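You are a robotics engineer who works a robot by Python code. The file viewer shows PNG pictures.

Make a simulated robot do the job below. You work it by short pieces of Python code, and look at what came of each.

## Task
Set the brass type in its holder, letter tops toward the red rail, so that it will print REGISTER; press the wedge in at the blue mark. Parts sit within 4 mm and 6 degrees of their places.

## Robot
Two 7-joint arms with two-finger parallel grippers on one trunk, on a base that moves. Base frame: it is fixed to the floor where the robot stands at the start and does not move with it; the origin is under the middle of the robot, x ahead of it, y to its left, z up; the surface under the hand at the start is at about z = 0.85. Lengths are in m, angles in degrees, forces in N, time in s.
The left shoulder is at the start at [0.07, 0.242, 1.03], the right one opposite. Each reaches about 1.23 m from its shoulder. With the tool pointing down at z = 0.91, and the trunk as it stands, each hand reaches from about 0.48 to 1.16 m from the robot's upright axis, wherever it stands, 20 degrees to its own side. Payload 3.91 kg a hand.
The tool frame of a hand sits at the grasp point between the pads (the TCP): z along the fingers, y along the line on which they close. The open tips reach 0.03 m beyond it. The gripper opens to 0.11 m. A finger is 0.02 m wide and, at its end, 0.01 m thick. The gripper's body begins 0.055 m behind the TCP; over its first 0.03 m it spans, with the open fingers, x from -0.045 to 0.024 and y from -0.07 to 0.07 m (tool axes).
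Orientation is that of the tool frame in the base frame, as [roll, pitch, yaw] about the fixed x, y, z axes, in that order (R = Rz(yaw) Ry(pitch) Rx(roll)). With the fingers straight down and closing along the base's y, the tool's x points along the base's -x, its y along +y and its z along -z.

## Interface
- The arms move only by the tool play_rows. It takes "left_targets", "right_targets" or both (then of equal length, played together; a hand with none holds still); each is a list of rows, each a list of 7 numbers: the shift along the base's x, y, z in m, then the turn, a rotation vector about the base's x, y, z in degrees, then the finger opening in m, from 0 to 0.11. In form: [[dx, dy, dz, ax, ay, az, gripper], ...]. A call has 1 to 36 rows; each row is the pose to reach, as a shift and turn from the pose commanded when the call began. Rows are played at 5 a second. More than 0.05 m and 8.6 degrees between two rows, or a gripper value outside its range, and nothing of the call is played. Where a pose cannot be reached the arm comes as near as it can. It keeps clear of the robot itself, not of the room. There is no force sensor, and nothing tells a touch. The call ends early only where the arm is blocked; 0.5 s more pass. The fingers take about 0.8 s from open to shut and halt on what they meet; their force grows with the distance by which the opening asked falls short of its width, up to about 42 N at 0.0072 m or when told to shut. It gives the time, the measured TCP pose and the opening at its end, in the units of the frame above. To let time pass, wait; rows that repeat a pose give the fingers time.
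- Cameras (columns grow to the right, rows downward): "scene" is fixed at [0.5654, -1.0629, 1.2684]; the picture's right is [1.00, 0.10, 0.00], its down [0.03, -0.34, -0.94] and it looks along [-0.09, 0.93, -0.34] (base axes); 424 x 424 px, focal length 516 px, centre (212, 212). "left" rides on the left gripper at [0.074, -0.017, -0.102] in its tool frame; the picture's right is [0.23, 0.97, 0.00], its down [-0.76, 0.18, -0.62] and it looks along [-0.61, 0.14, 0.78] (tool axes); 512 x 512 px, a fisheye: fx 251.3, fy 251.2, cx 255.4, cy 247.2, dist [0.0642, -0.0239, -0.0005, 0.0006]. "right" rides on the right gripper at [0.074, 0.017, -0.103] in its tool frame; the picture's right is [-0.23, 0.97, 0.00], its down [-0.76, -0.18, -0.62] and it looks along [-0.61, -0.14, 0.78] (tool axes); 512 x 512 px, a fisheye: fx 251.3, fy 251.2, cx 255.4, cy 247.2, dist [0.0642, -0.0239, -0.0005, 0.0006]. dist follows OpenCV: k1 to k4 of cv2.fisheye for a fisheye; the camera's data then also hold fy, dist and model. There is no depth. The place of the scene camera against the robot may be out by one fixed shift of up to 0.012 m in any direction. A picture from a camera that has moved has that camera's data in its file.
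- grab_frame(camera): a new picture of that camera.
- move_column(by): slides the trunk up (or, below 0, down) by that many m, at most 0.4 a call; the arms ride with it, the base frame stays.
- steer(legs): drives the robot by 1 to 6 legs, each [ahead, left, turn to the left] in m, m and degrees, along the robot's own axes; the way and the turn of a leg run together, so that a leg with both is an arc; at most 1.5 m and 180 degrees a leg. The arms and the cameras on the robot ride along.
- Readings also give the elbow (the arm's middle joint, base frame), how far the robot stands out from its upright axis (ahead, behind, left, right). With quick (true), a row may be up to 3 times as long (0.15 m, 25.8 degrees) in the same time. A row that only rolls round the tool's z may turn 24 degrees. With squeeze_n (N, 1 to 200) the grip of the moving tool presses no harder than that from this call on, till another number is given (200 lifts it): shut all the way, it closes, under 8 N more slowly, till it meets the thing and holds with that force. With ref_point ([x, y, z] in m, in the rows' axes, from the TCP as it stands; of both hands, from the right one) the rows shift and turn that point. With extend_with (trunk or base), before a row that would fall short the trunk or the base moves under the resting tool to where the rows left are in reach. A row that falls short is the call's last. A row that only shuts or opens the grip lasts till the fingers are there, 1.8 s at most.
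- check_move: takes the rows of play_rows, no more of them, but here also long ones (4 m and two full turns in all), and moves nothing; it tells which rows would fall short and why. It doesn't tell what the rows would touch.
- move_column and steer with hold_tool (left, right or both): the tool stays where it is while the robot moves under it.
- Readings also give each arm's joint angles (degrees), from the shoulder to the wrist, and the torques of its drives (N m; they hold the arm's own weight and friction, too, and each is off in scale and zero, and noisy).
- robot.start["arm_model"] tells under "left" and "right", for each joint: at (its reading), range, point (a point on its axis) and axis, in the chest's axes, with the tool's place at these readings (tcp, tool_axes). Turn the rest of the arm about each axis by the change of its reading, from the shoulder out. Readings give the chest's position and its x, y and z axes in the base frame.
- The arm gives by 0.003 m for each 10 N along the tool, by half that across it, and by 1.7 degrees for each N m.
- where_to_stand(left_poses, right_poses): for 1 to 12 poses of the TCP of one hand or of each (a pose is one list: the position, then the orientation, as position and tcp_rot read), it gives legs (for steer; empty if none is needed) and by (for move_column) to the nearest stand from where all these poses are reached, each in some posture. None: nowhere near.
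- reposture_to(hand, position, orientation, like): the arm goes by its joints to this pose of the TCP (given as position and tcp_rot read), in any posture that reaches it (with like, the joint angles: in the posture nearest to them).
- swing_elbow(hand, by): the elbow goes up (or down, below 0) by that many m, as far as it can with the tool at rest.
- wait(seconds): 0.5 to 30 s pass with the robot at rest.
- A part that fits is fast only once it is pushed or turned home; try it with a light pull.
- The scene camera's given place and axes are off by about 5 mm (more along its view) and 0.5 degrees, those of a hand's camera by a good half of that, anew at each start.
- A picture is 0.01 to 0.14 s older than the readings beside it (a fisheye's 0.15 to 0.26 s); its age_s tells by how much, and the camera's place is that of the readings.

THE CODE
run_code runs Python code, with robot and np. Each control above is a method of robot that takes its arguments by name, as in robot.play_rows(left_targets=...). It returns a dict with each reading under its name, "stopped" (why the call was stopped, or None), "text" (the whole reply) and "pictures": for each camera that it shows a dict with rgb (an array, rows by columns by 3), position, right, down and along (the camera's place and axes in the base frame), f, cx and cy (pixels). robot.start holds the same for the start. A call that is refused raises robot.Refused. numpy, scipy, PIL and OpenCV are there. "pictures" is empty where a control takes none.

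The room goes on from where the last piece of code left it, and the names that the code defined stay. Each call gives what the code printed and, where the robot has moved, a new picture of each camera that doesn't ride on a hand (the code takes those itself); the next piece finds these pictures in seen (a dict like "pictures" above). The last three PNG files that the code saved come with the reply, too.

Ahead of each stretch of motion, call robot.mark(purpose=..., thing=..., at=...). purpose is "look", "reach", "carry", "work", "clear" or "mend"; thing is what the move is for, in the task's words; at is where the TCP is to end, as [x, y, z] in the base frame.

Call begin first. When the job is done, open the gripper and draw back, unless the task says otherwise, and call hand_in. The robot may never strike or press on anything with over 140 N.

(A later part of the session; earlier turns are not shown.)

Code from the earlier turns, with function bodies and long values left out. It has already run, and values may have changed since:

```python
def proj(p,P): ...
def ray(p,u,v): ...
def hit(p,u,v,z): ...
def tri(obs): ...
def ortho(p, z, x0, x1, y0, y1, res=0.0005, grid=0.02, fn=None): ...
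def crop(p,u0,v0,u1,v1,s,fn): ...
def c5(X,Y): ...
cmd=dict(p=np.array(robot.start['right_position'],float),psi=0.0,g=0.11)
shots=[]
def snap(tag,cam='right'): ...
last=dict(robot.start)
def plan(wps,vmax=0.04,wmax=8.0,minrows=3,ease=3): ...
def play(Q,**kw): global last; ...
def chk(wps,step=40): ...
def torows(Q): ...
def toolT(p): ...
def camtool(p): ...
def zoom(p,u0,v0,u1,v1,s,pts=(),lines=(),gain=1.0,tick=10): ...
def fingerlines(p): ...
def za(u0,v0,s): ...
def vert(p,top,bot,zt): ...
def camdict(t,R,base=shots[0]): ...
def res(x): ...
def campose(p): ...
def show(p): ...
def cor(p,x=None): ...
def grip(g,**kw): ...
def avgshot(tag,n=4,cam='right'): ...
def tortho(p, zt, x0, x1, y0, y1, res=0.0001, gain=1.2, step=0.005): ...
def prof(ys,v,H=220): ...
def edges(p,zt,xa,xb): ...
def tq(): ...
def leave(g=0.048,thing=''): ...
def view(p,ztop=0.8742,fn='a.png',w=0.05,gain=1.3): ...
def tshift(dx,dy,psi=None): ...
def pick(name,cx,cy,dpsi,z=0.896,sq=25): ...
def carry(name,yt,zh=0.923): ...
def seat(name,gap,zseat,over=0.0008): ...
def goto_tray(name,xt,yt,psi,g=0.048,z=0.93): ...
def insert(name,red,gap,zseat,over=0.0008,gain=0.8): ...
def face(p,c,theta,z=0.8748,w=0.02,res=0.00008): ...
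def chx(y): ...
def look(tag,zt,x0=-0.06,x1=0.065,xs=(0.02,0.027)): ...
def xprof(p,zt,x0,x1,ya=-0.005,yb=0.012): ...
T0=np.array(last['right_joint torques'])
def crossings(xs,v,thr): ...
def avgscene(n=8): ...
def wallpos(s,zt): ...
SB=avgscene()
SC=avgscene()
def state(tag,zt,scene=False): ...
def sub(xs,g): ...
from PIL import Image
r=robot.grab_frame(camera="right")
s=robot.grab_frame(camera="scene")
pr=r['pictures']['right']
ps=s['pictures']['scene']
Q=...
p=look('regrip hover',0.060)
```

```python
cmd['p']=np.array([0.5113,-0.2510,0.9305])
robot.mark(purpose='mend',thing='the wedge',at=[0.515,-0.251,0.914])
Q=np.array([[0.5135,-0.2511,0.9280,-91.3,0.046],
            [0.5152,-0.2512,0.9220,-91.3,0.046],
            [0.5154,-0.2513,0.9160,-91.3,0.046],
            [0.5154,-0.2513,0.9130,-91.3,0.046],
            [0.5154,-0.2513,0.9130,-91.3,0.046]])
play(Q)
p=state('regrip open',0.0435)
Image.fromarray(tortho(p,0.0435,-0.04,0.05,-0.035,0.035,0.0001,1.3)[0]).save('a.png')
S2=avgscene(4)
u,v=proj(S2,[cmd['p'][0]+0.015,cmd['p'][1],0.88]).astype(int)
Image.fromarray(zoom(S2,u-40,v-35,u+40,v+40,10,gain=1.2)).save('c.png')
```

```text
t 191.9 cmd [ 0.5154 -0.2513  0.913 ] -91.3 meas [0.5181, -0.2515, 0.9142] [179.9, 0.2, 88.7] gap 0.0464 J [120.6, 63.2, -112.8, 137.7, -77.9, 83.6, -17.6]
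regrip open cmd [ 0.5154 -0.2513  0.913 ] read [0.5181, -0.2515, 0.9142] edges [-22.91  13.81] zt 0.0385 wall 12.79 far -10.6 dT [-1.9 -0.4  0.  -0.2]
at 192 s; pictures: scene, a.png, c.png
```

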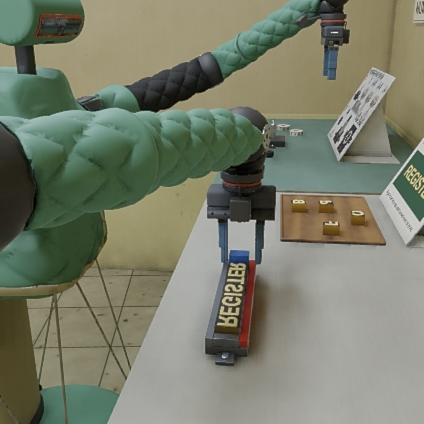

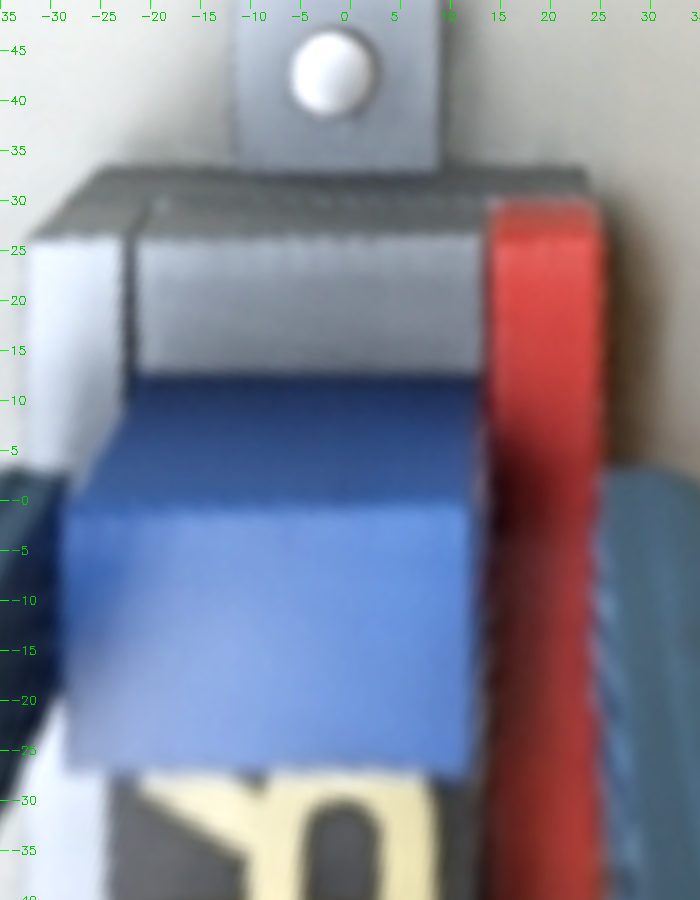

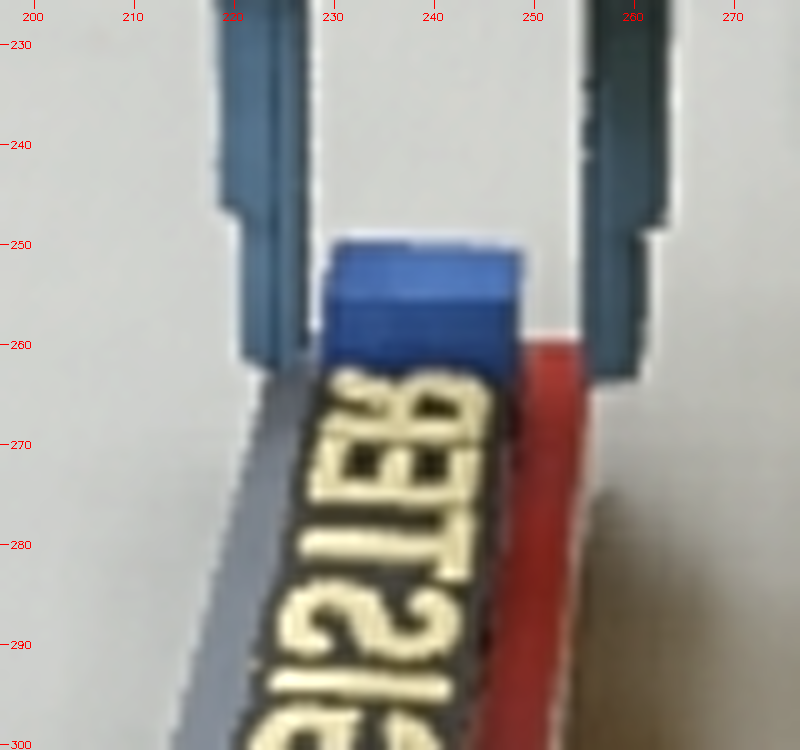

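```python
cmd['p']=np.array([0.5185,-0.2520,0.9130])
robot.mark(purpose='mend',thing='the wedge',at=[0.515,-0.251,0.914])
Q=np.array([[0.5170,-0.2516,0.9130,-91.3,0.044],
            [0.5155,-0.2513,0.9130,-91.3,0.041],
            [0.5155,-0.2513,0.9130,-91.3,0.041]])
play(Q)
p=state('regrip centred',0.0400)
Image.fromarray(tortho(p,0.0400,-0.04,0.05,-0.035,0.035,0.0001,1.3)[0]).save('a.png')
S2=avgscene(4)
Image.fromarray(zoom(S2,u-40,v-35,u+40,v+40,10,gain=1.2)).save('c.png')
for i in (48,49,52,60,63,64,65,66,67,68):
    s=shots[i]
    print(i,s['tag'],s['right_position'],np.round(np.array(edges(s,0.0415,0.0165,0.0225))*1000,2),wallpos(s,0.0415))
print(np.round(np.array(edges(p,0.0415,0.0165,0.0225))*1000,2),wallpos(p,0.0415))
```

```text
t 192.6 cmd [ 0.5155 -0.2513  0.913 ] -91.3 meas [0.5141, -0.2509, 0.9147] [179.9, 0.2, 88.7] gap 0.0413 J [120.6, 63.2, -112.7, 138.1, -77.8, 83.6, -17.1]
regrip centred cmd [ 0.5155 -0.2513  0.913 ] read [0.5141, -0.2509, 0.9147] edges [-18.95  17.19] zt 0.0373 wall 12.54 far -10.7 dT [-2.1 -1.5 -0.2  0.3]
48 wedge pressed [0.5146, -0.2495, 0.915] [-18.55  17.5 ] 11.24
49 wedge pressed2 [0.5147, -0.2494, 0.9149] [-18.65  17.41] 11.23
52 wedge pressed3 [0.5152, -0.2509, 0.9153] [-18.59  17.49] 11.23
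60 top press [0.5133, -0.2483, 0.9299] [-14.01  18.61] 16.45
63 a4 free [0.5149, -0.2517, 0.9187] [-17.6   17.82] 14.56
64 a4 touch [0.5145, -0.2506, 0.9149] [-18.63  17.5 ] 12.42
65 a4 open [0.5136, -0.2501, 0.915] [-17.89  18.6 ] 11.59
66 a4 1N [0.5138, -0.2502, 0.9147] [-18.24  18.31] 11.72
67 a4 pull1 [0.5139, -0.2501, 0.9196] [-17.15  17.93] 14.12
68 a4 down1N [0.5144, -0.2503, 0.9125] [-19.4   17.52] 11.63
[-19.32  17.19] 11.91
at 193 s; pictures: scene, a.png, c.png
```

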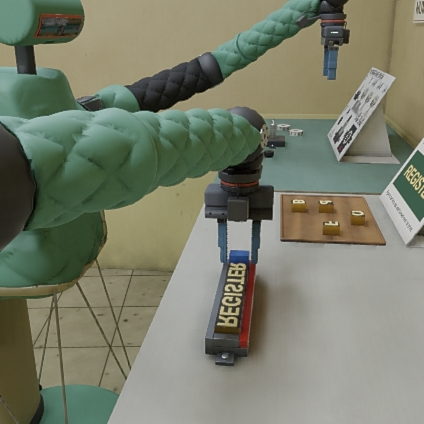

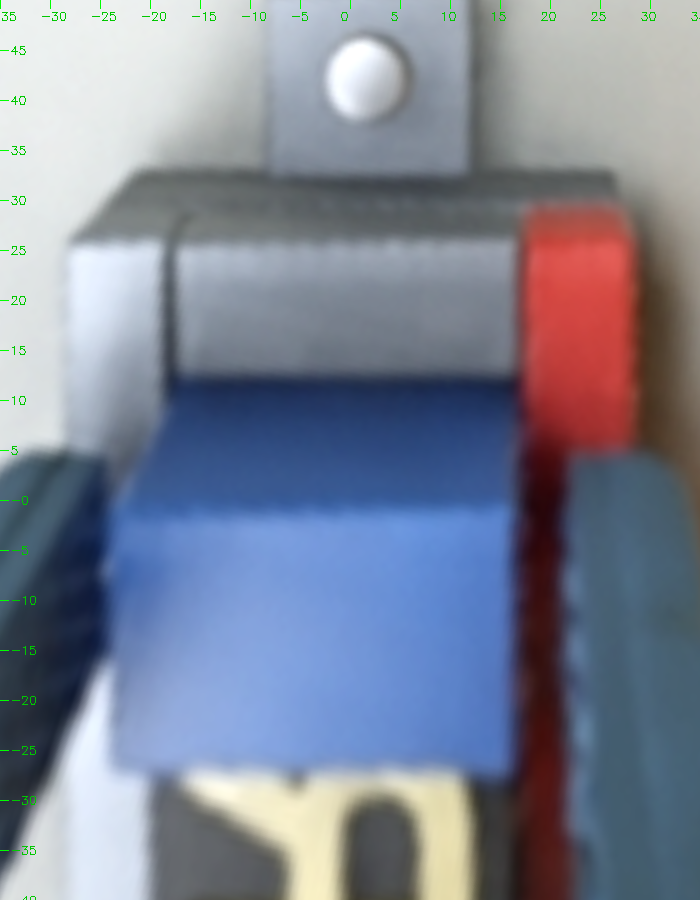

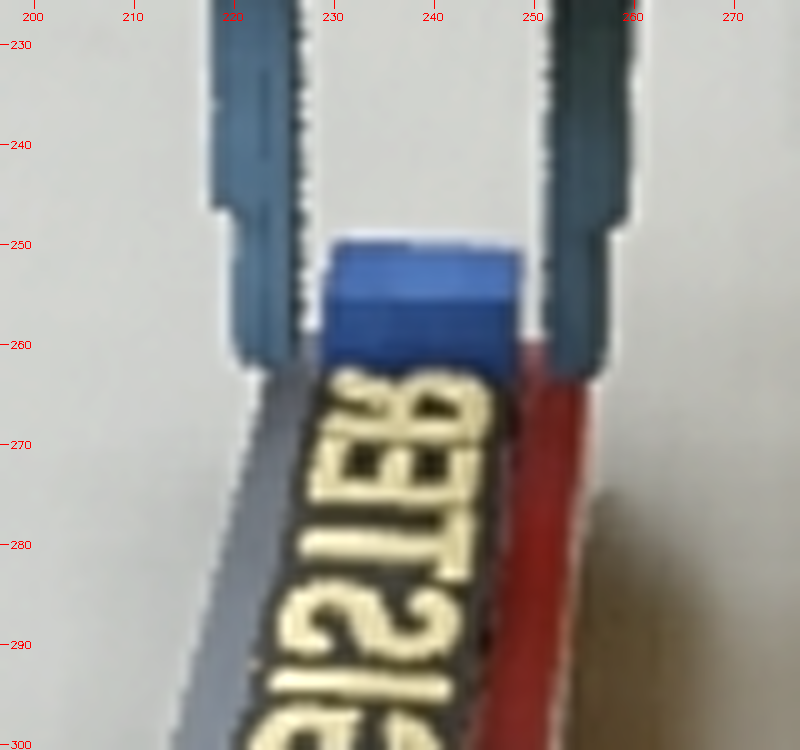

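```python
def st(tag,zt=0.0415):
    p=avgshot(tag,6);e=np.array(edges(p,zt,0.0165,0.0225))*1000
    print(tag,'cmd',np.round(cmd['p'],4),'read',last['right_position'],last['right_tcp_rot'],'gap',last['right_finger_gap'],'edges',np.round(e,2),'w',round(e[1]-e[0],2),'wall',wallpos(p,zt),'dT',np.round(np.array(last['right_joint torques'])-T0,1)[:4])
    return p
robot.mark(purpose='work',thing='the wedge',at=[0.515,-0.251,0.9155])
grip(0.0,squeeze_n=200)
p0=st('a5 gripped');A0=avgscene(8)
play([[0.5155,-0.2513,0.9145,-91.3,0],[0.5155,-0.2513,0.9155,-91.3,0],[0.5155,-0.2513,0.9155,-91.3,0]])
p1=st('a5 pull 3N');A1=avgscene(8)
Image.fromarray(np.hstack([tortho(q,0.0415,-0.04,0.05,-0.035,0.035,0.0001,1.3)[0] for q in (p0,p1)])).save('a.png')
Image.fromarray(np.hstack([zoom(q,u-30,v-35,u+25,v+20,12,gain=1.2) for q in (A0,A1)])).save('c.png')
```

```text
t 193.4 cmd [ 0.5155 -0.2513  0.913 ] -91.3 meas [0.5143, -0.2504, 0.9146] [179.9, 0.3, 88.7] gap 0.032 J [120.6, 63.1, -112.7, 138.1, -77.8, 83.6, -17.1]
a5 gripped cmd [ 0.5155 -0.2513  0.913 ] read [0.5143, -0.2504, 0.9146] [179.9, 0.3, 88.7] gap 0.032 edges [-19.02  17.49] w 36.51 wall 11.4 dT [-0.4  0.3 -0.2 -1.3]
t 194.1 cmd [ 0.5155 -0.2513  0.9155] -91.3 meas [0.5142, -0.2512, 0.9174] [179.9, 0.3, 88.7] gap 0.032 J [120.8, 63.2, -112.4, 138.1, -77.5, 83.8, -17.1]
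a5 pull 3N cmd [ 0.5155 -0.2513  0.9155] read [0.5142, -0.2512, 0.9174] [179.9, 0.3, 88.7] gap 0.032 edges [-18.11  17.89] w 35.99 wall 12.62 dT [-0.6 -0.3 -0.4 -1.1]
at 194 s; pictures: scene, a.png, c.png
```

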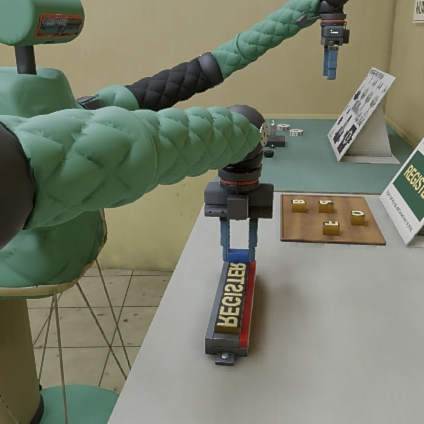

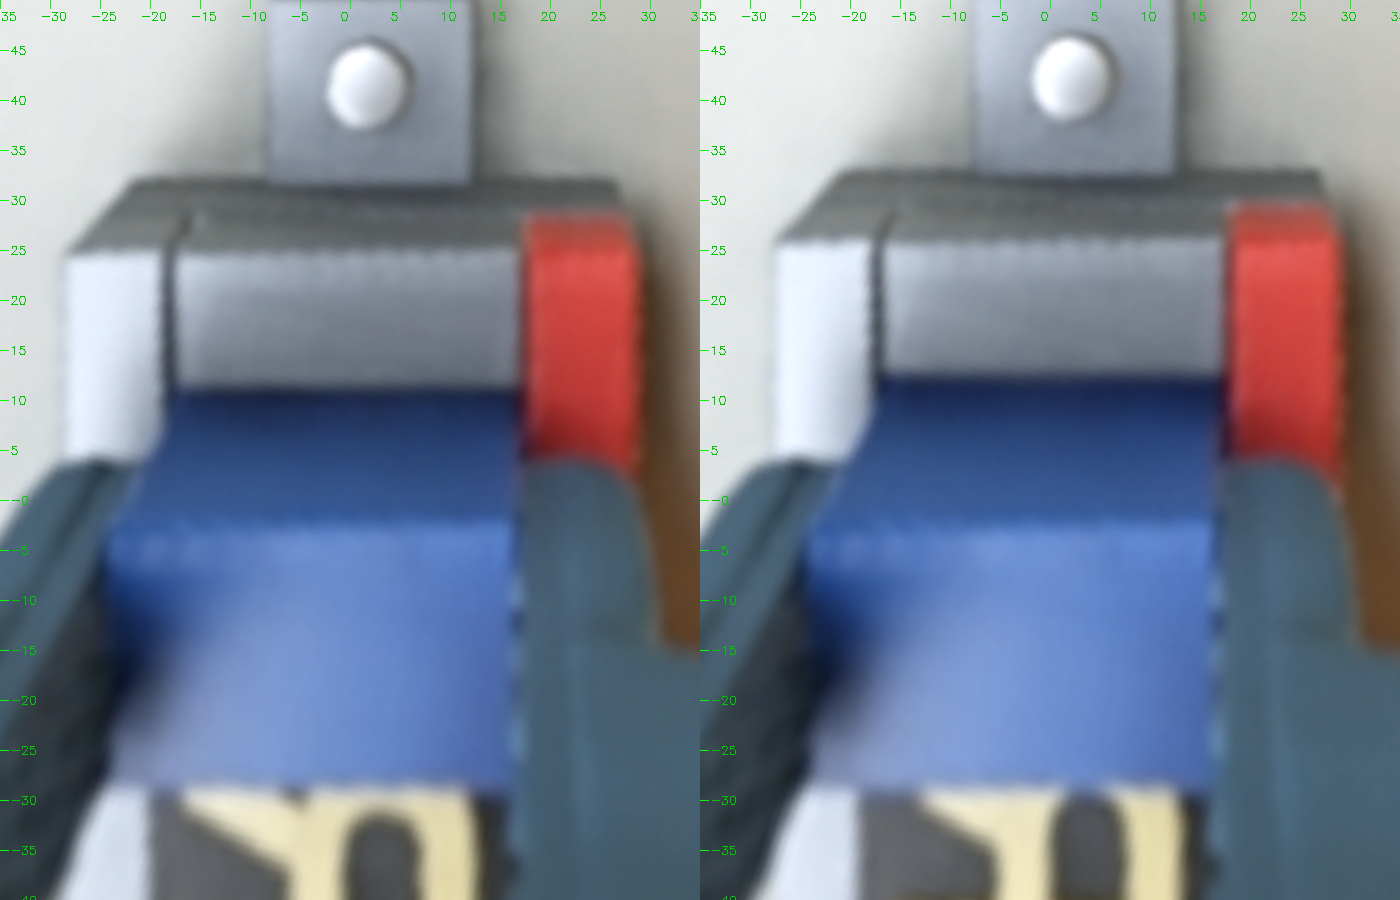

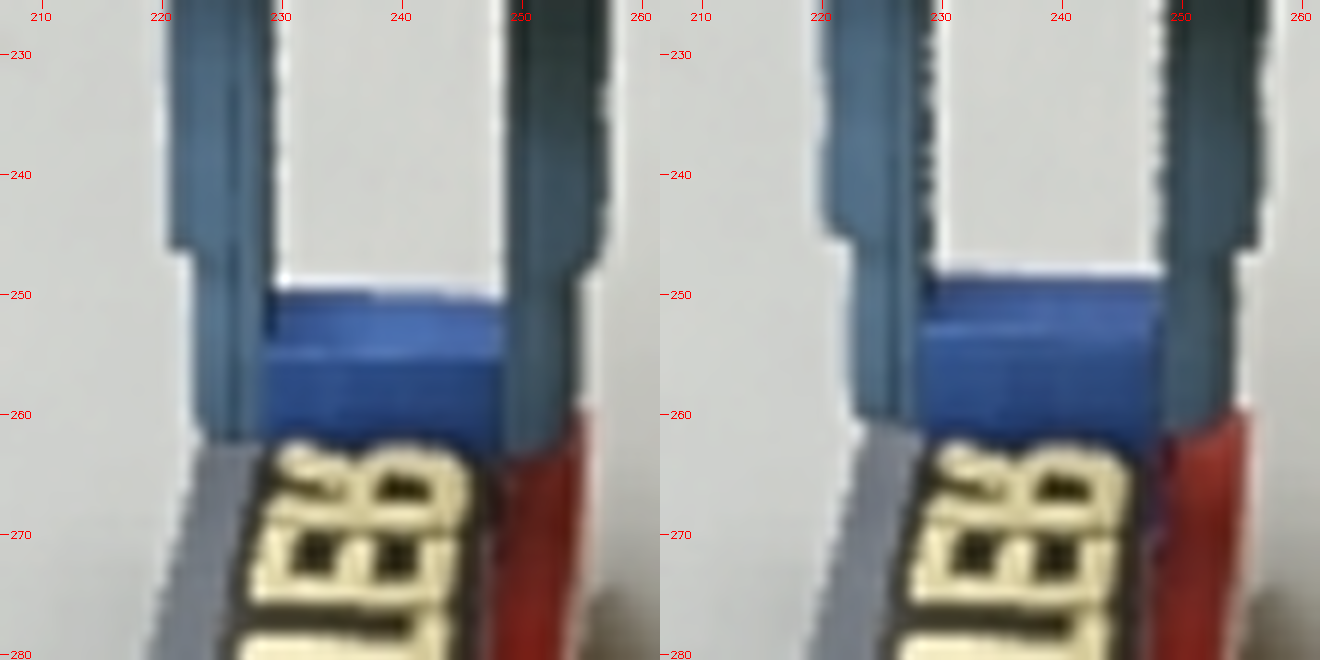

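```python
robot.mark(purpose='mend',thing='the wedge',at=[0.515,-0.251,0.917])
Q=np.array([[0.5156,-0.2513,0.9205,-91.3,0],
            [0.5157,-0.2514,0.9275,-91.3,0],
            [0.5158,-0.2516,0.9325,-91.3,0],
            [0.5158,-0.2518,0.9330,-91.3,0],
            [0.5158,-0.2519,0.9295,-91.3,0],
            [0.5158,-0.2519,0.9255,-91.3,0],
            [0.5158,-0.2519,0.9255,-91.3,0]])
play(Q)
zt=0.0402+(last['right_position'][2]-0.9146)
p2=st('a6 mouth',zt)
print(np.round(np.array(edges(p0,0.0402,0.0165,0.0225))*1000,2),wallpos(p0,0.0402), np.round(np.array(edges(p0,0.0372,0.0165,0.0225))*1000,2),wallpos(p0,0.0372))
Image.fromarray(np.hstack([tortho(p0,0.0402,-0.04,0.05,-0.035,0.035,0.0001,1.3)[0],tortho(p2,zt,-0.04,0.05,-0.035,0.035,0.0001,1.3)[0]])).save('a.png')
A2=avgscene(4)
Image.fromarray(np.hstack([zoom(q,u-30,v-35,u+25,v+20,12,gain=1.2) for q in (A0,A2)])).save('c.png')
```

```text
t 196.1 cmd [ 0.5158 -0.2519  0.9255] -91.3 meas [0.5151, -0.2511, 0.9252] [180.0, 0.3, 88.7] gap 0.032 J [122.1, 63.2, -112.5, 137.8, -76.3, 84.3, -17.6]
a6 mouth cmd [ 0.5158 -0.2519  0.9255] read [0.5151, -0.2511, 0.9252] [180.0, 0.3, 88.7] gap 0.032 edges [-18.32  17.41] w 35.73 wall 13.41 dT [-0.8  0.1  0.1 -1.7]
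[-18.69  17.49] 11.94 [-17.91  17.49] 13.25
at 196 s; pictures: scene, a.png, c.png
```

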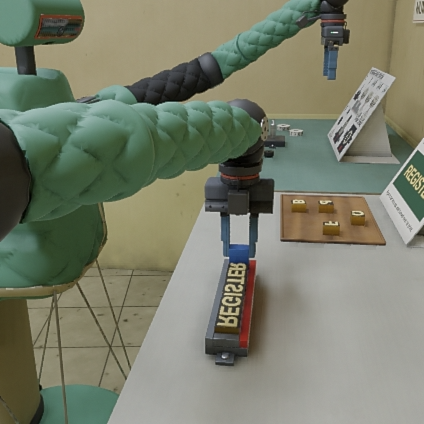

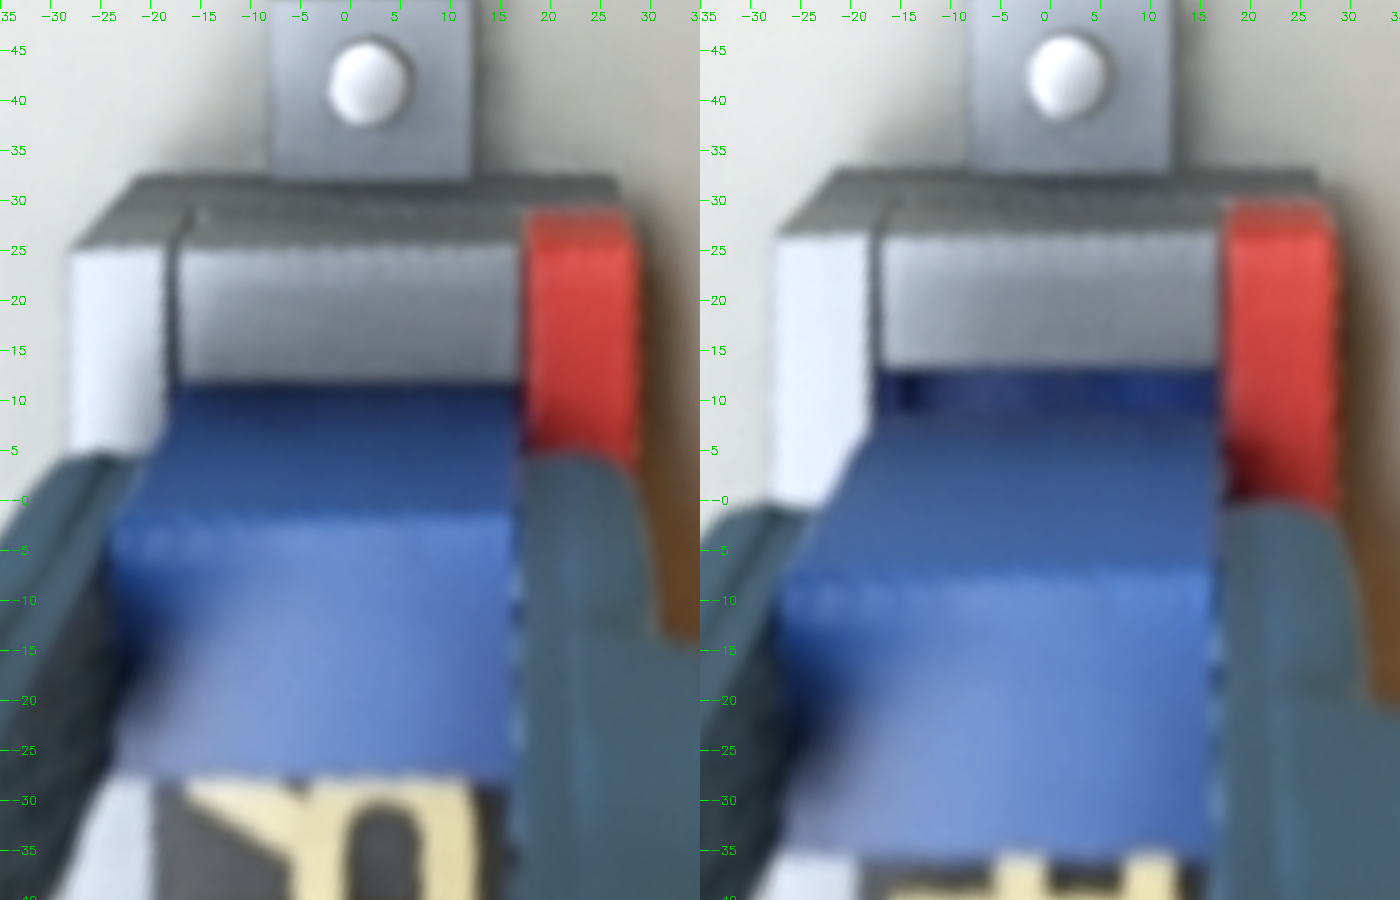

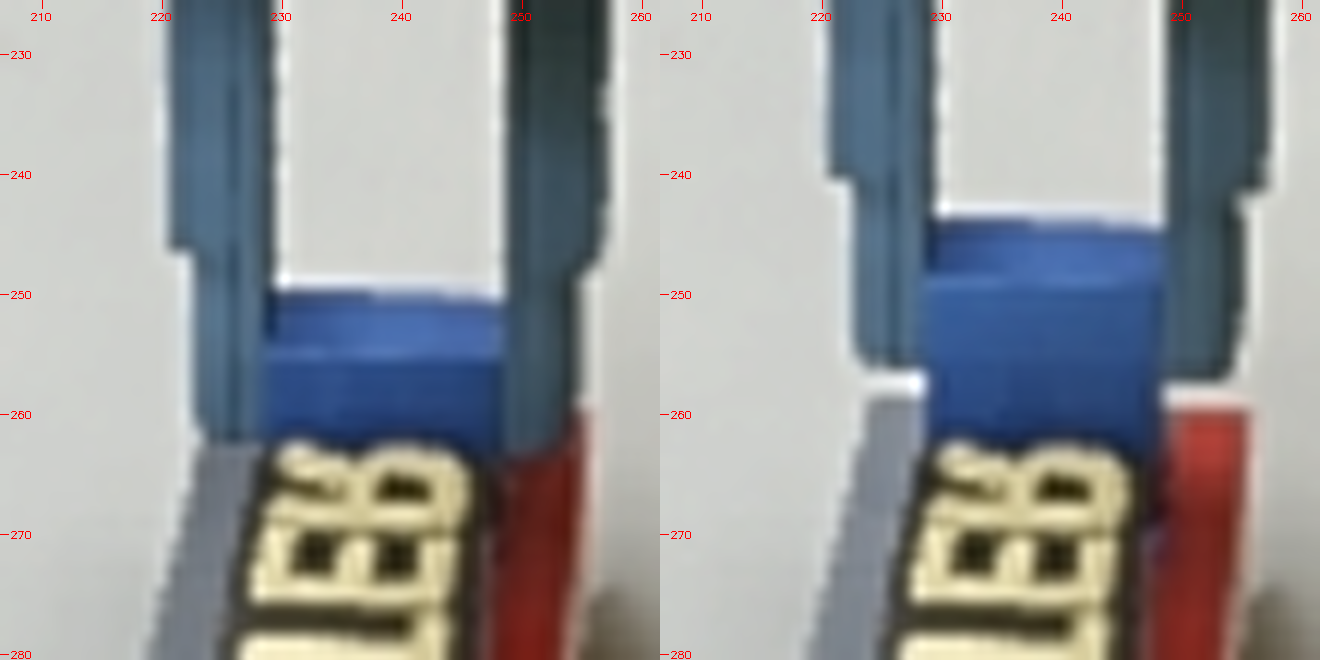

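```python
def topedge(S):
    f=S['f32'];b=(f[...,0]+f[...,1])/2
    col=b[240:253,232:247].mean(1)
    hi=col[:3].mean();lo=col[-1]
    return round(float(240+((col-lo)/(hi-lo)).sum()),3)
robot.mark(purpose='work',thing='the wedge',at=[0.515,-0.251,0.914])
Q=np.array([[0.5158,-0.2518,0.9215,-91.3,0],
            [0.5157,-0.2517,0.9165,-91.3,0],
            [0.5157,-0.2515,0.9120,-91.3,0],
            [0.5157,-0.2514,0.9070,-91.3,0],
            [0.5157,-0.2514,0.9030,-91.3,0],
            [0.5157,-0.2514,0.9030,-91.3,0],
            [0.5157,-0.2514,0.9030,-91.3,0]])
play(Q)
p3=st('a6 pressed');A3=avgscene(8)
play([[0.5157,-0.2513,0.9070,-91.3,0],[0.5157,-0.2512,0.9100,-91.3,0],[0.5157,-0.2512,0.9115,-91.3,0],[0.5157,-0.2512,0.9115,-91.3,0]])
p4=st('a6 eased');A4=avgscene(8)
print([topedge(q) for q in (A0,A1,A3,A4)])
Image.fromarray(np.hstack([tortho(q,0.0415,-0.04,0.05,-0.035,0.035,0.0001,1.3)[0] for q in (p3,p4)])).save('a.png')
Image.fromarray(np.hstack([zoom(q,u-30,v-35,u+25,v+20,12,gain=1.2) for q in (A3,A4)])).save('c.png')
```

```text
t 197.6 cmd [ 0.5157 -0.2514  0.903 ] -91.3 meas [0.5141, -0.2496, 0.9137] [179.9, 0.3, 88.7] gap 0.032 J [120.6, 63.0, -112.7, 137.9, -77.8, 83.6, -17.3]
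a6 pressed cmd [ 0.5157 -0.2514  0.903 ] read [0.5141, -0.2496, 0.9137] [179.9, 0.3, 88.7] gap 0.032 edges [-19.06  17.5 ] w 36.56 wall 11.35 dT [-12.4  -0.5  -8.7   2. ]
t 198.7 cmd [ 0.5157 -0.2512  0.9115] -91.3 meas [0.5141, -0.2497, 0.9137] [179.9, 0.2, 88.7] gap 0.032 J [120.6, 63.2, -112.5, 138.1, -77.7, 83.7, -17.2]
a6 eased cmd [ 0.5157 -0.2512  0.9115] read [0.5141, -0.2497, 0.9137] [179.9, 0.2, 88.7] gap 0.032 edges [-19.04  17.49] w 36.53 wall 11.39 dT [-2.9 -0.6 -1.9 -1.1]
[250.509, 249.082, 250.509, 250.507]
at 199 s; pictures: scene, a.png, c.png
```

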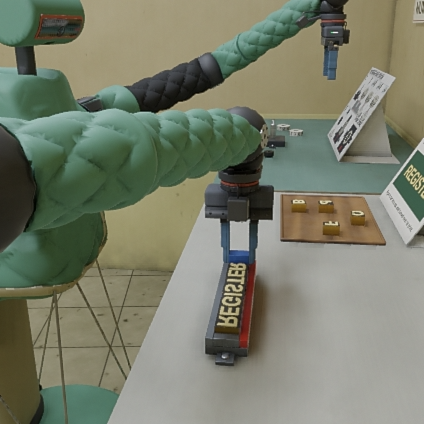

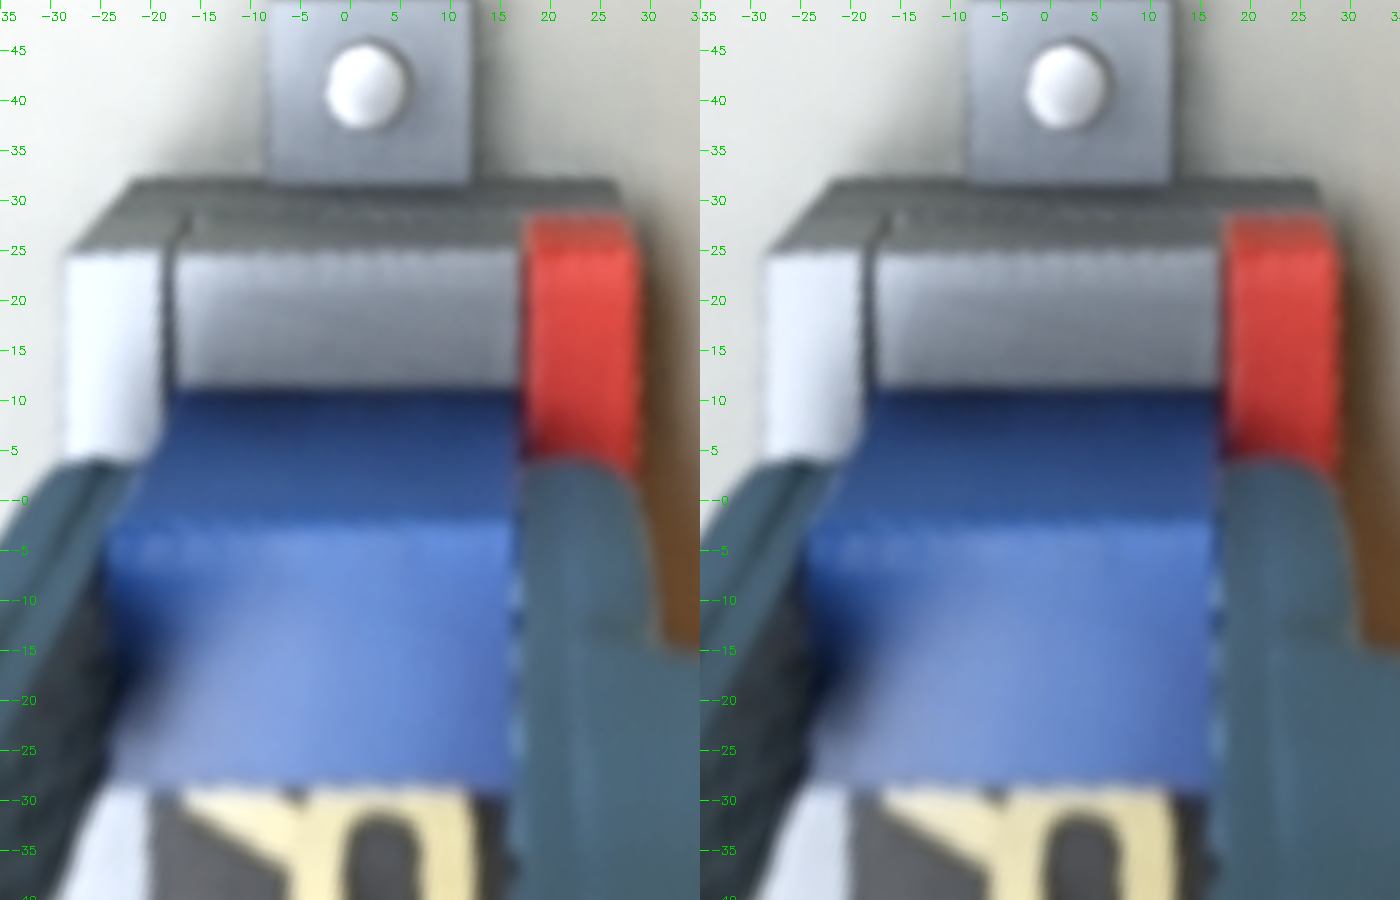

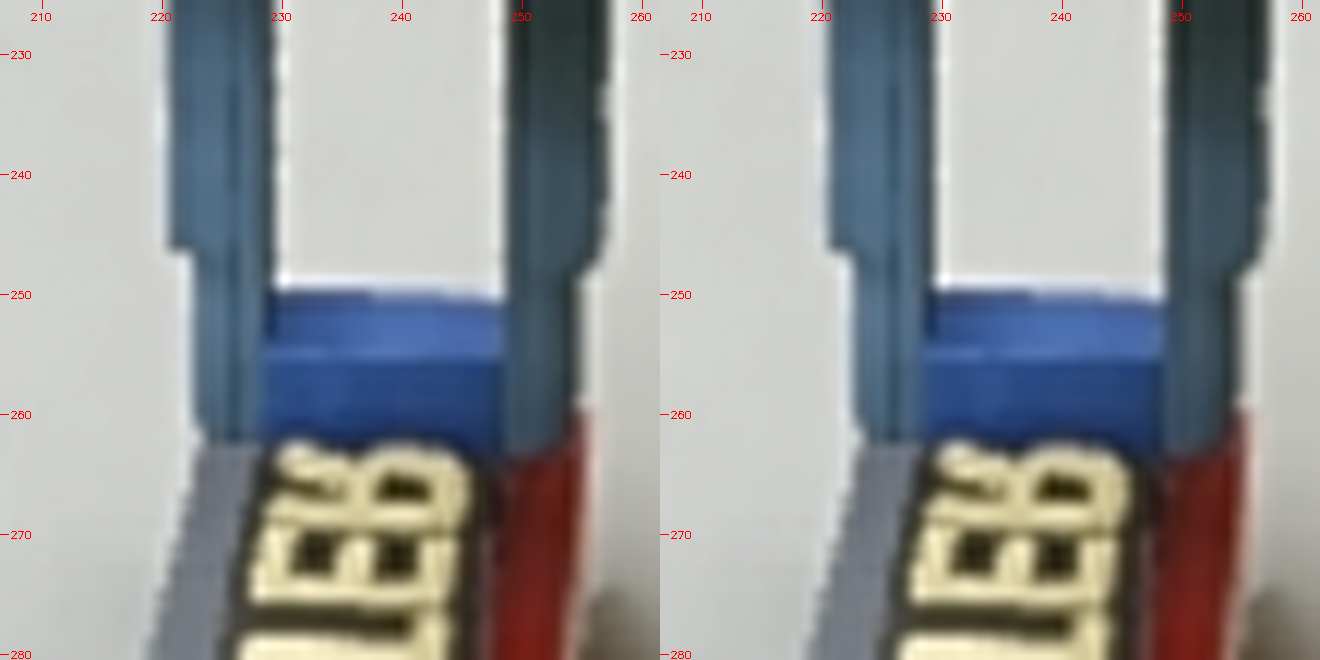

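```python
robot.mark(purpose='work',thing='the wedge',at=[0.515,-0.251,0.914])
res=[]
for z in (0.9132,0.9139):
    play([[0.5157,-0.2512,z,-91.3,0]]*2)
    q=st(f'a6 pull {z}');A=avgscene(8);res.append((q,A));print('top edge',topedge(A))
    if abs(topedge(A)-250.508)>0.08: print('moved');break
Image.fromarray(np.hstack([tortho(q,0.0415,-0.04,0.05,-0.035,0.035,0.0001,1.3)[0] for q in (p4,res[-1][0])])).save('a.png')
Image.fromarray(np.hstack([zoom(q,u-30,v-35,u+25,v+20,12,gain=1.2) for q in (A4,res[-1][1])])).save('c.png')
```

```text
t 199.1 cmd [ 0.5157 -0.2512  0.9132] -91.3 meas [0.5141, -0.2496, 0.9137] [179.9, 0.3, 88.7] gap 0.032 J [120.6, 63.2, -112.4, 138.1, -77.8, 83.7, -17.1]
a6 pull 0.9132 cmd [ 0.5157 -0.2512  0.9132] read [0.5141, -0.2496, 0.9137] [179.9, 0.3, 88.7] gap 0.032 edges [-19.04  17.49] w 36.53 wall 11.4 dT [0.6 0.3 1.  0.1]
top edge 250.517
t 199.6 cmd [ 0.5157 -0.2512  0.9139] -91.3 meas [0.5141, -0.2496, 0.9137] [179.9, 0.3, 88.7] gap 0.032 J [120.6, 63.2, -112.4, 138.2, -77.8, 83.7, -17.0]
a6 pull 0.9139 cmd [ 0.5157 -0.2512  0.9139] read [0.5141, -0.2496, 0.9137] [179.9, 0.3, 88.7] gap 0.032 edges [-19.01  17.5 ] w 36.51 wall 11.39 dT [-0.6 -0.1  1.5  0.5]
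top edge 250.516
at 200 s; pictures: scene, a.png, c.png
```

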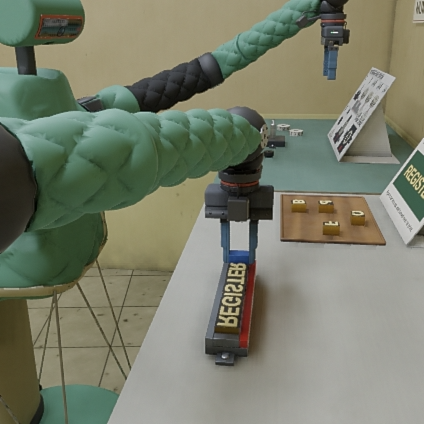

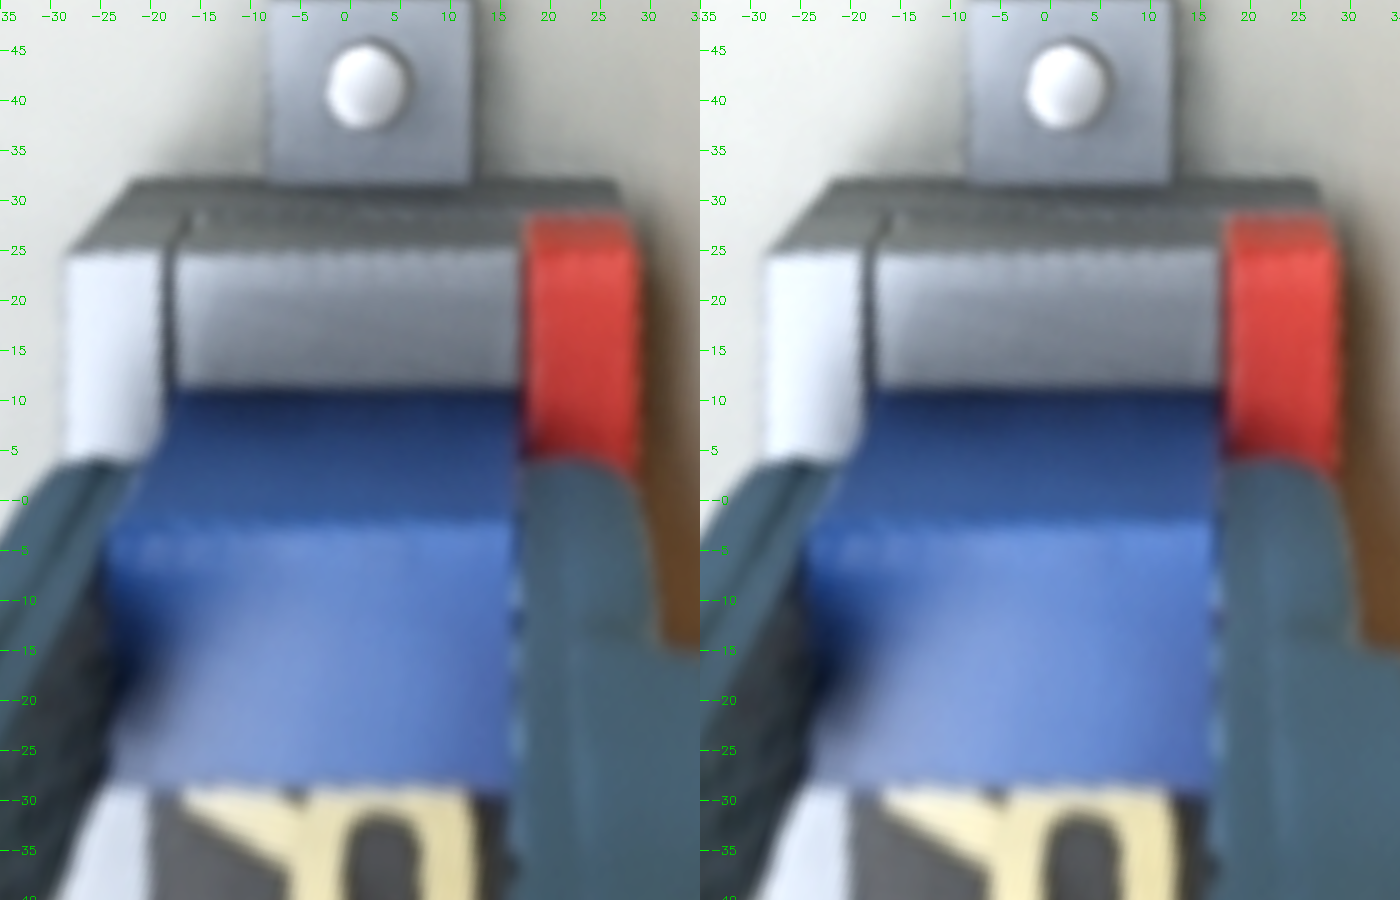

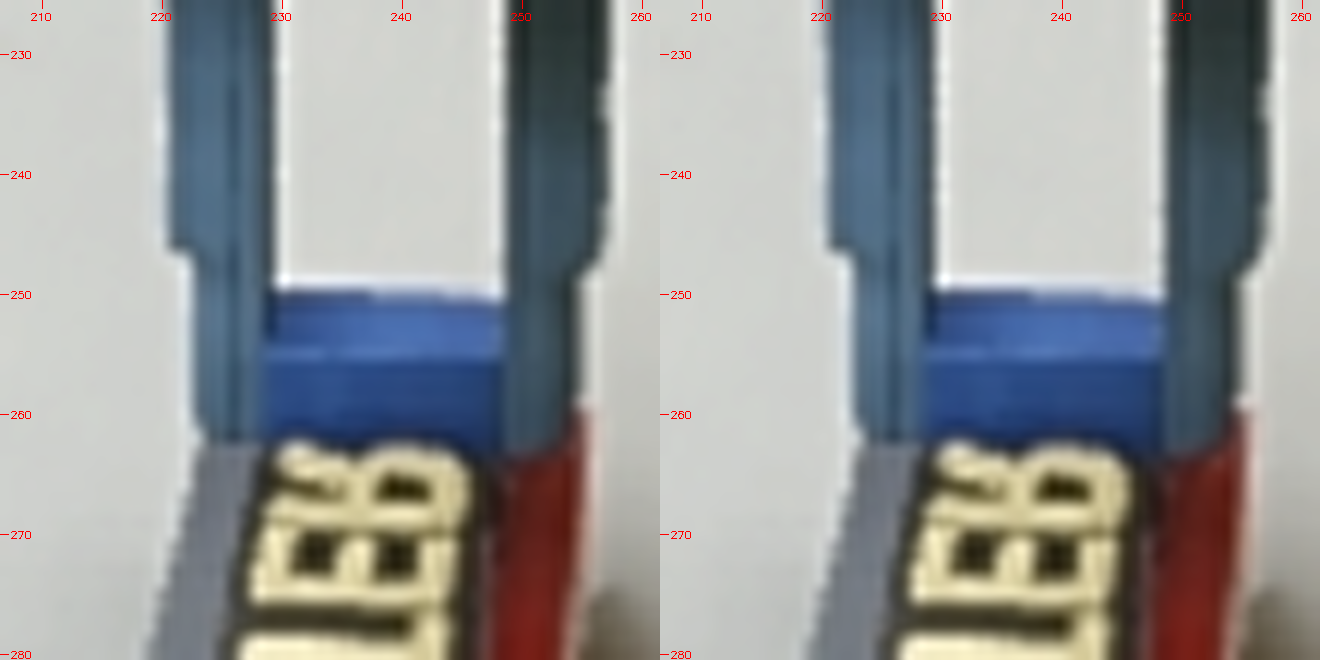

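```python
robot.mark(purpose='clear',thing='the wedge',at=[0.525,-0.30,1.04])
play([[0.5157,-0.2512,0.9118,-91.3,0],[0.5157,-0.2512,0.9118,-91.3,0.052]])
print('gap',last['right_finger_gap'])
if last['right_finger_gap']<0.043:
    grip(0.052)
assert last['right_finger_gap']>0.043
Q=plan([(0.5157,-0.2515,0.945,-91.3,0.06),(0.519,-0.265,0.99,-91.3,0.085),(0.525,-0.30,1.04,-91.3,0.11)],vmax=0.03)
play(np.vstack([Q,Q[-1:]]))
AF=avgscene(10);print('top edge',topedge(AF),'seated refs',topedge(SB) if 'f32' in SB else None,topedge(SC))
pf=avgshot('final',6)
Image.fromarray(pf['rgb']).resize((1280,1280),Image.LANCZOS).save('b.png')
Image.fromarray(zoom(AF,195,235,285,375,8,gain=1.2)).save('c.png')
Image.fromarray(ortho(cor(pf),0.885,0.475,0.555,-0.485,-0.205,res=0.0002,grid=0.02)).save('a.png')
```

```text
t 200.3 cmd [ 0.5157 -0.2512  0.9118] -91.3 meas [0.5126, -0.2502, 0.9134] [179.9, 0.3, 88.7] gap 0.0522 J [120.5, 63.3, -112.5, 138.2, -77.9, 83.8, -17.1]
gap 0.0522
t 202.3 cmd [ 0.525 -0.3    1.04 ] -91.3 meas [0.5229, -0.2987, 1.0422] [179.9, 0.1, 88.8] gap 0.1101 J [129.7, 67.4, -106.6, 132.1, -66.0, 95.1, -25.2]
top edge 250.477 seated refs 250.49 251.665
at 202 s; pictures: scene, b.png, c.png, a.png
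```

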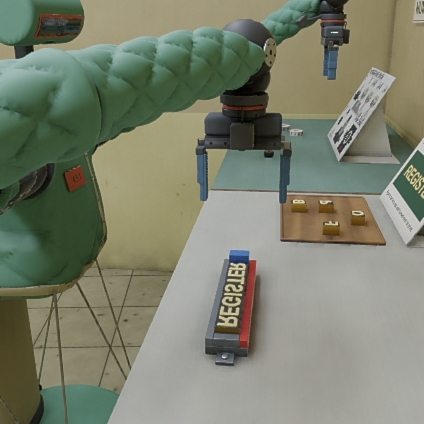

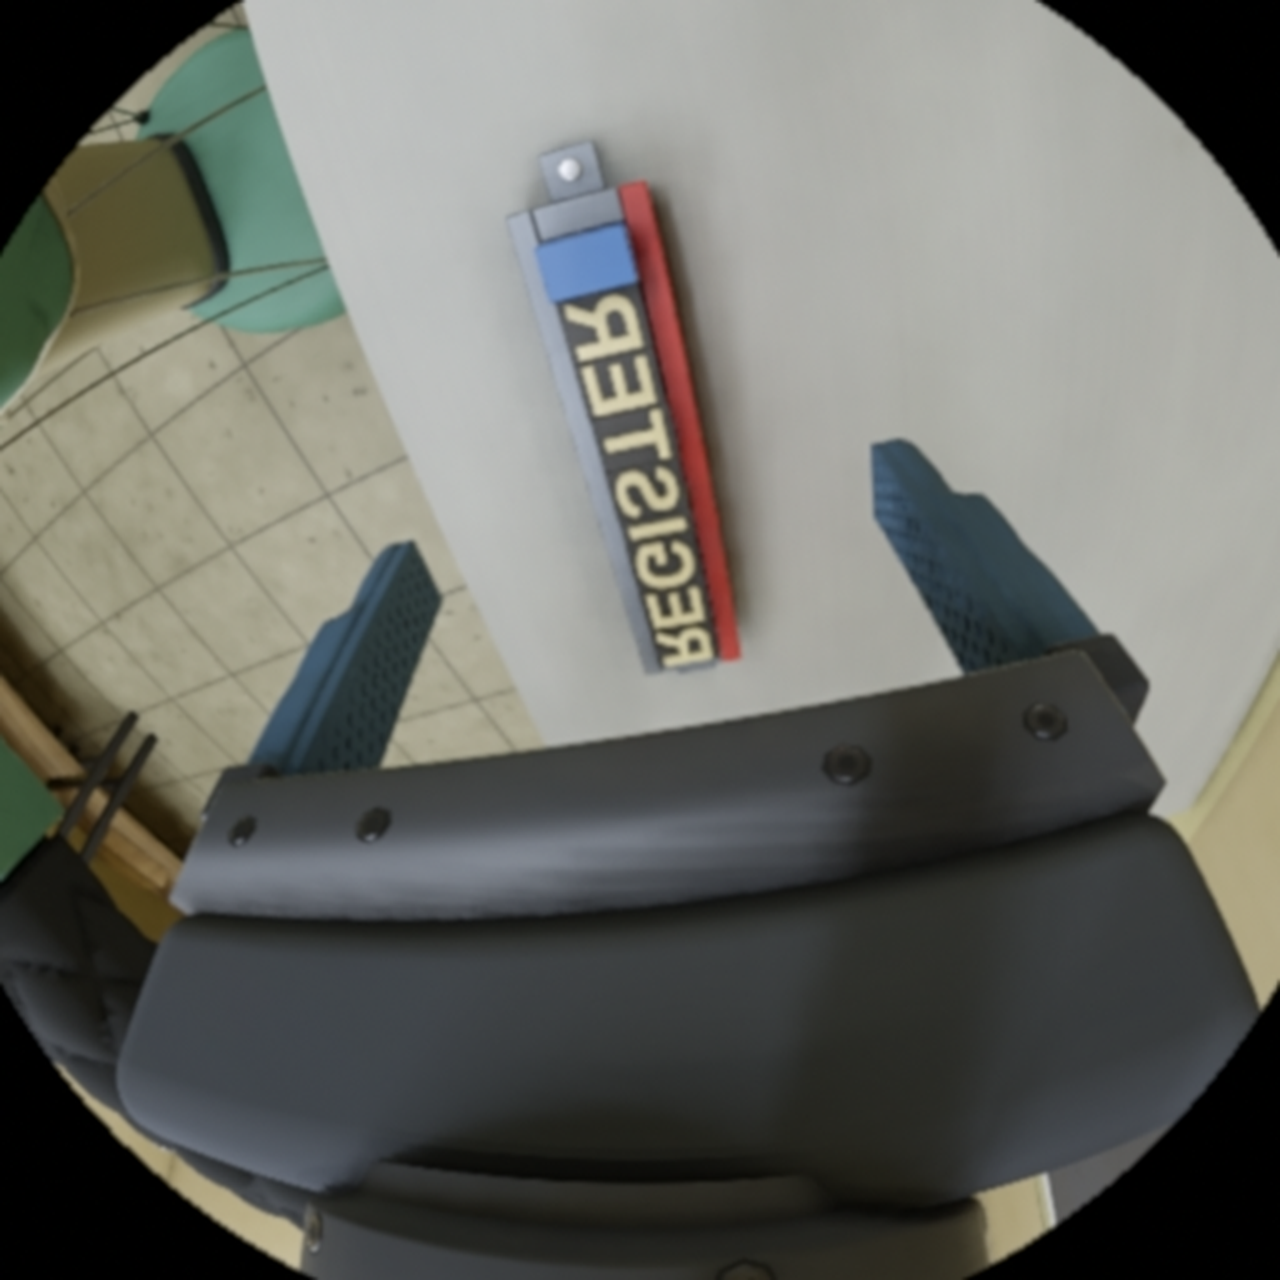

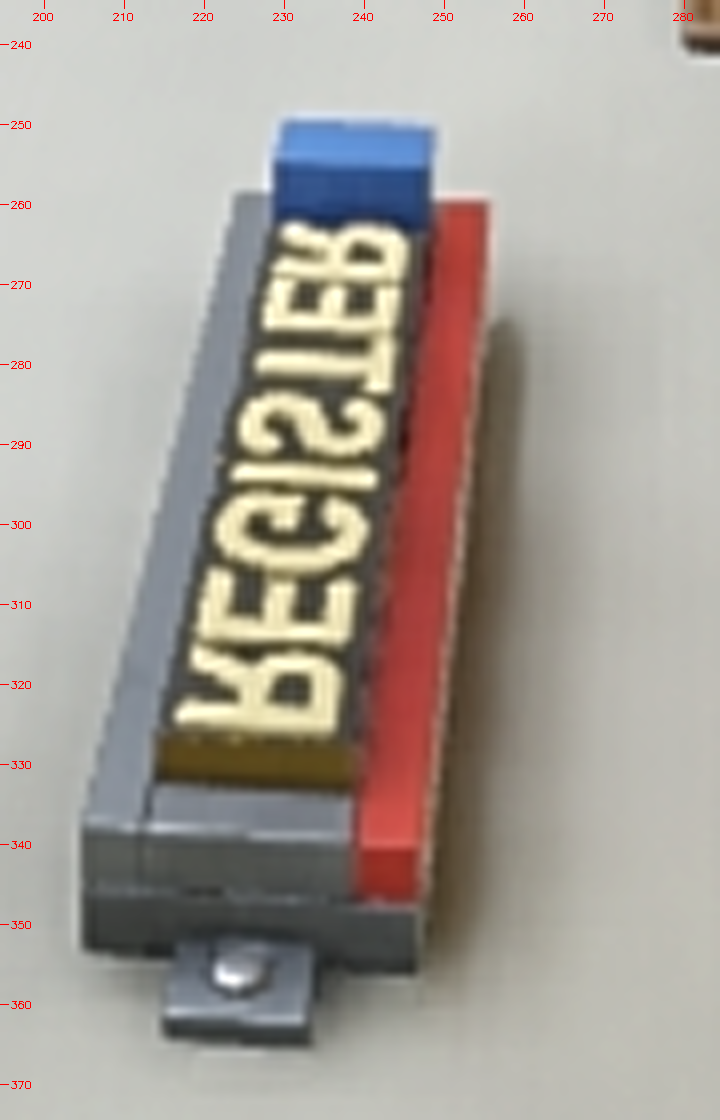

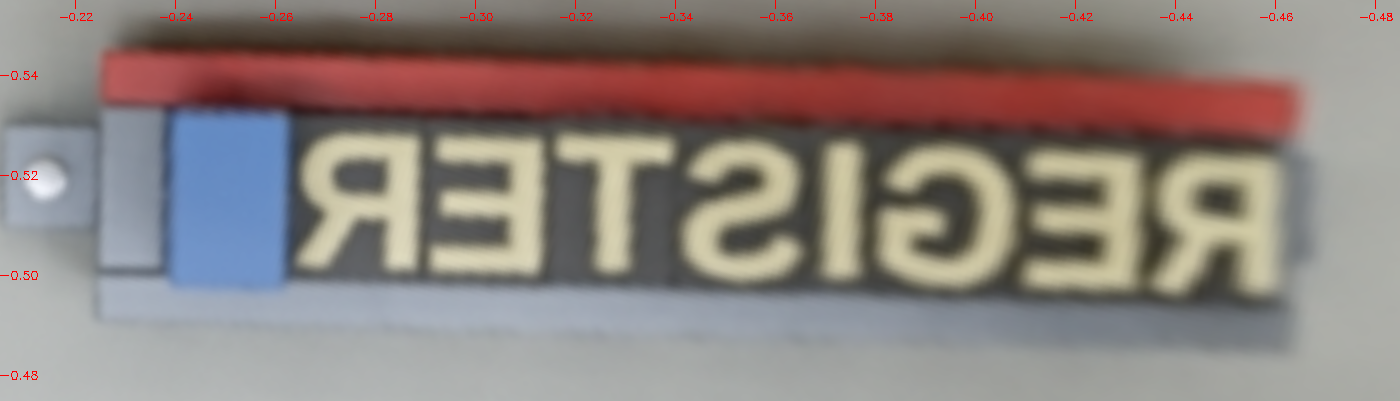

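```python
def sides(S):
    f=S['f32'];b=(f[...,0]+f[...,1])/2
    row=b[255:258].mean(0)
    L=row[227:233];R=row[245:252]
    l=227+((L-L[-1])/(L[0]-L[-1])).sum(); r=252-((R-R[0])/(R[-1]-R[0])).sum()
    return round(float(l),2),round(float(r),2)
print('before regrip',sides(S2),topedge(S2),'| final',sides(AF),topedge(AF))
Image.fromarray(np.fliplr(ortho(cor(pf),0.885,0.475,0.555,-0.485,-0.205,res=0.0002,grid=0))).save('a.png')
Image.fromarray(np.hstack([zoom(q,u-30,v-35,u+25,v+20,12,gain=1.2) for q in (S2,AF)])).save('c.png')
Image.fromarray(AF['rgb']).resize((1060,1060),Image.LANCZOS).save('b.png')
```

```text
before regrip (229.92, 243.72) 250.483 | final (229.2, 248.94) 250.477
at 202 s; pictures: a.png, c.png, b.png
```

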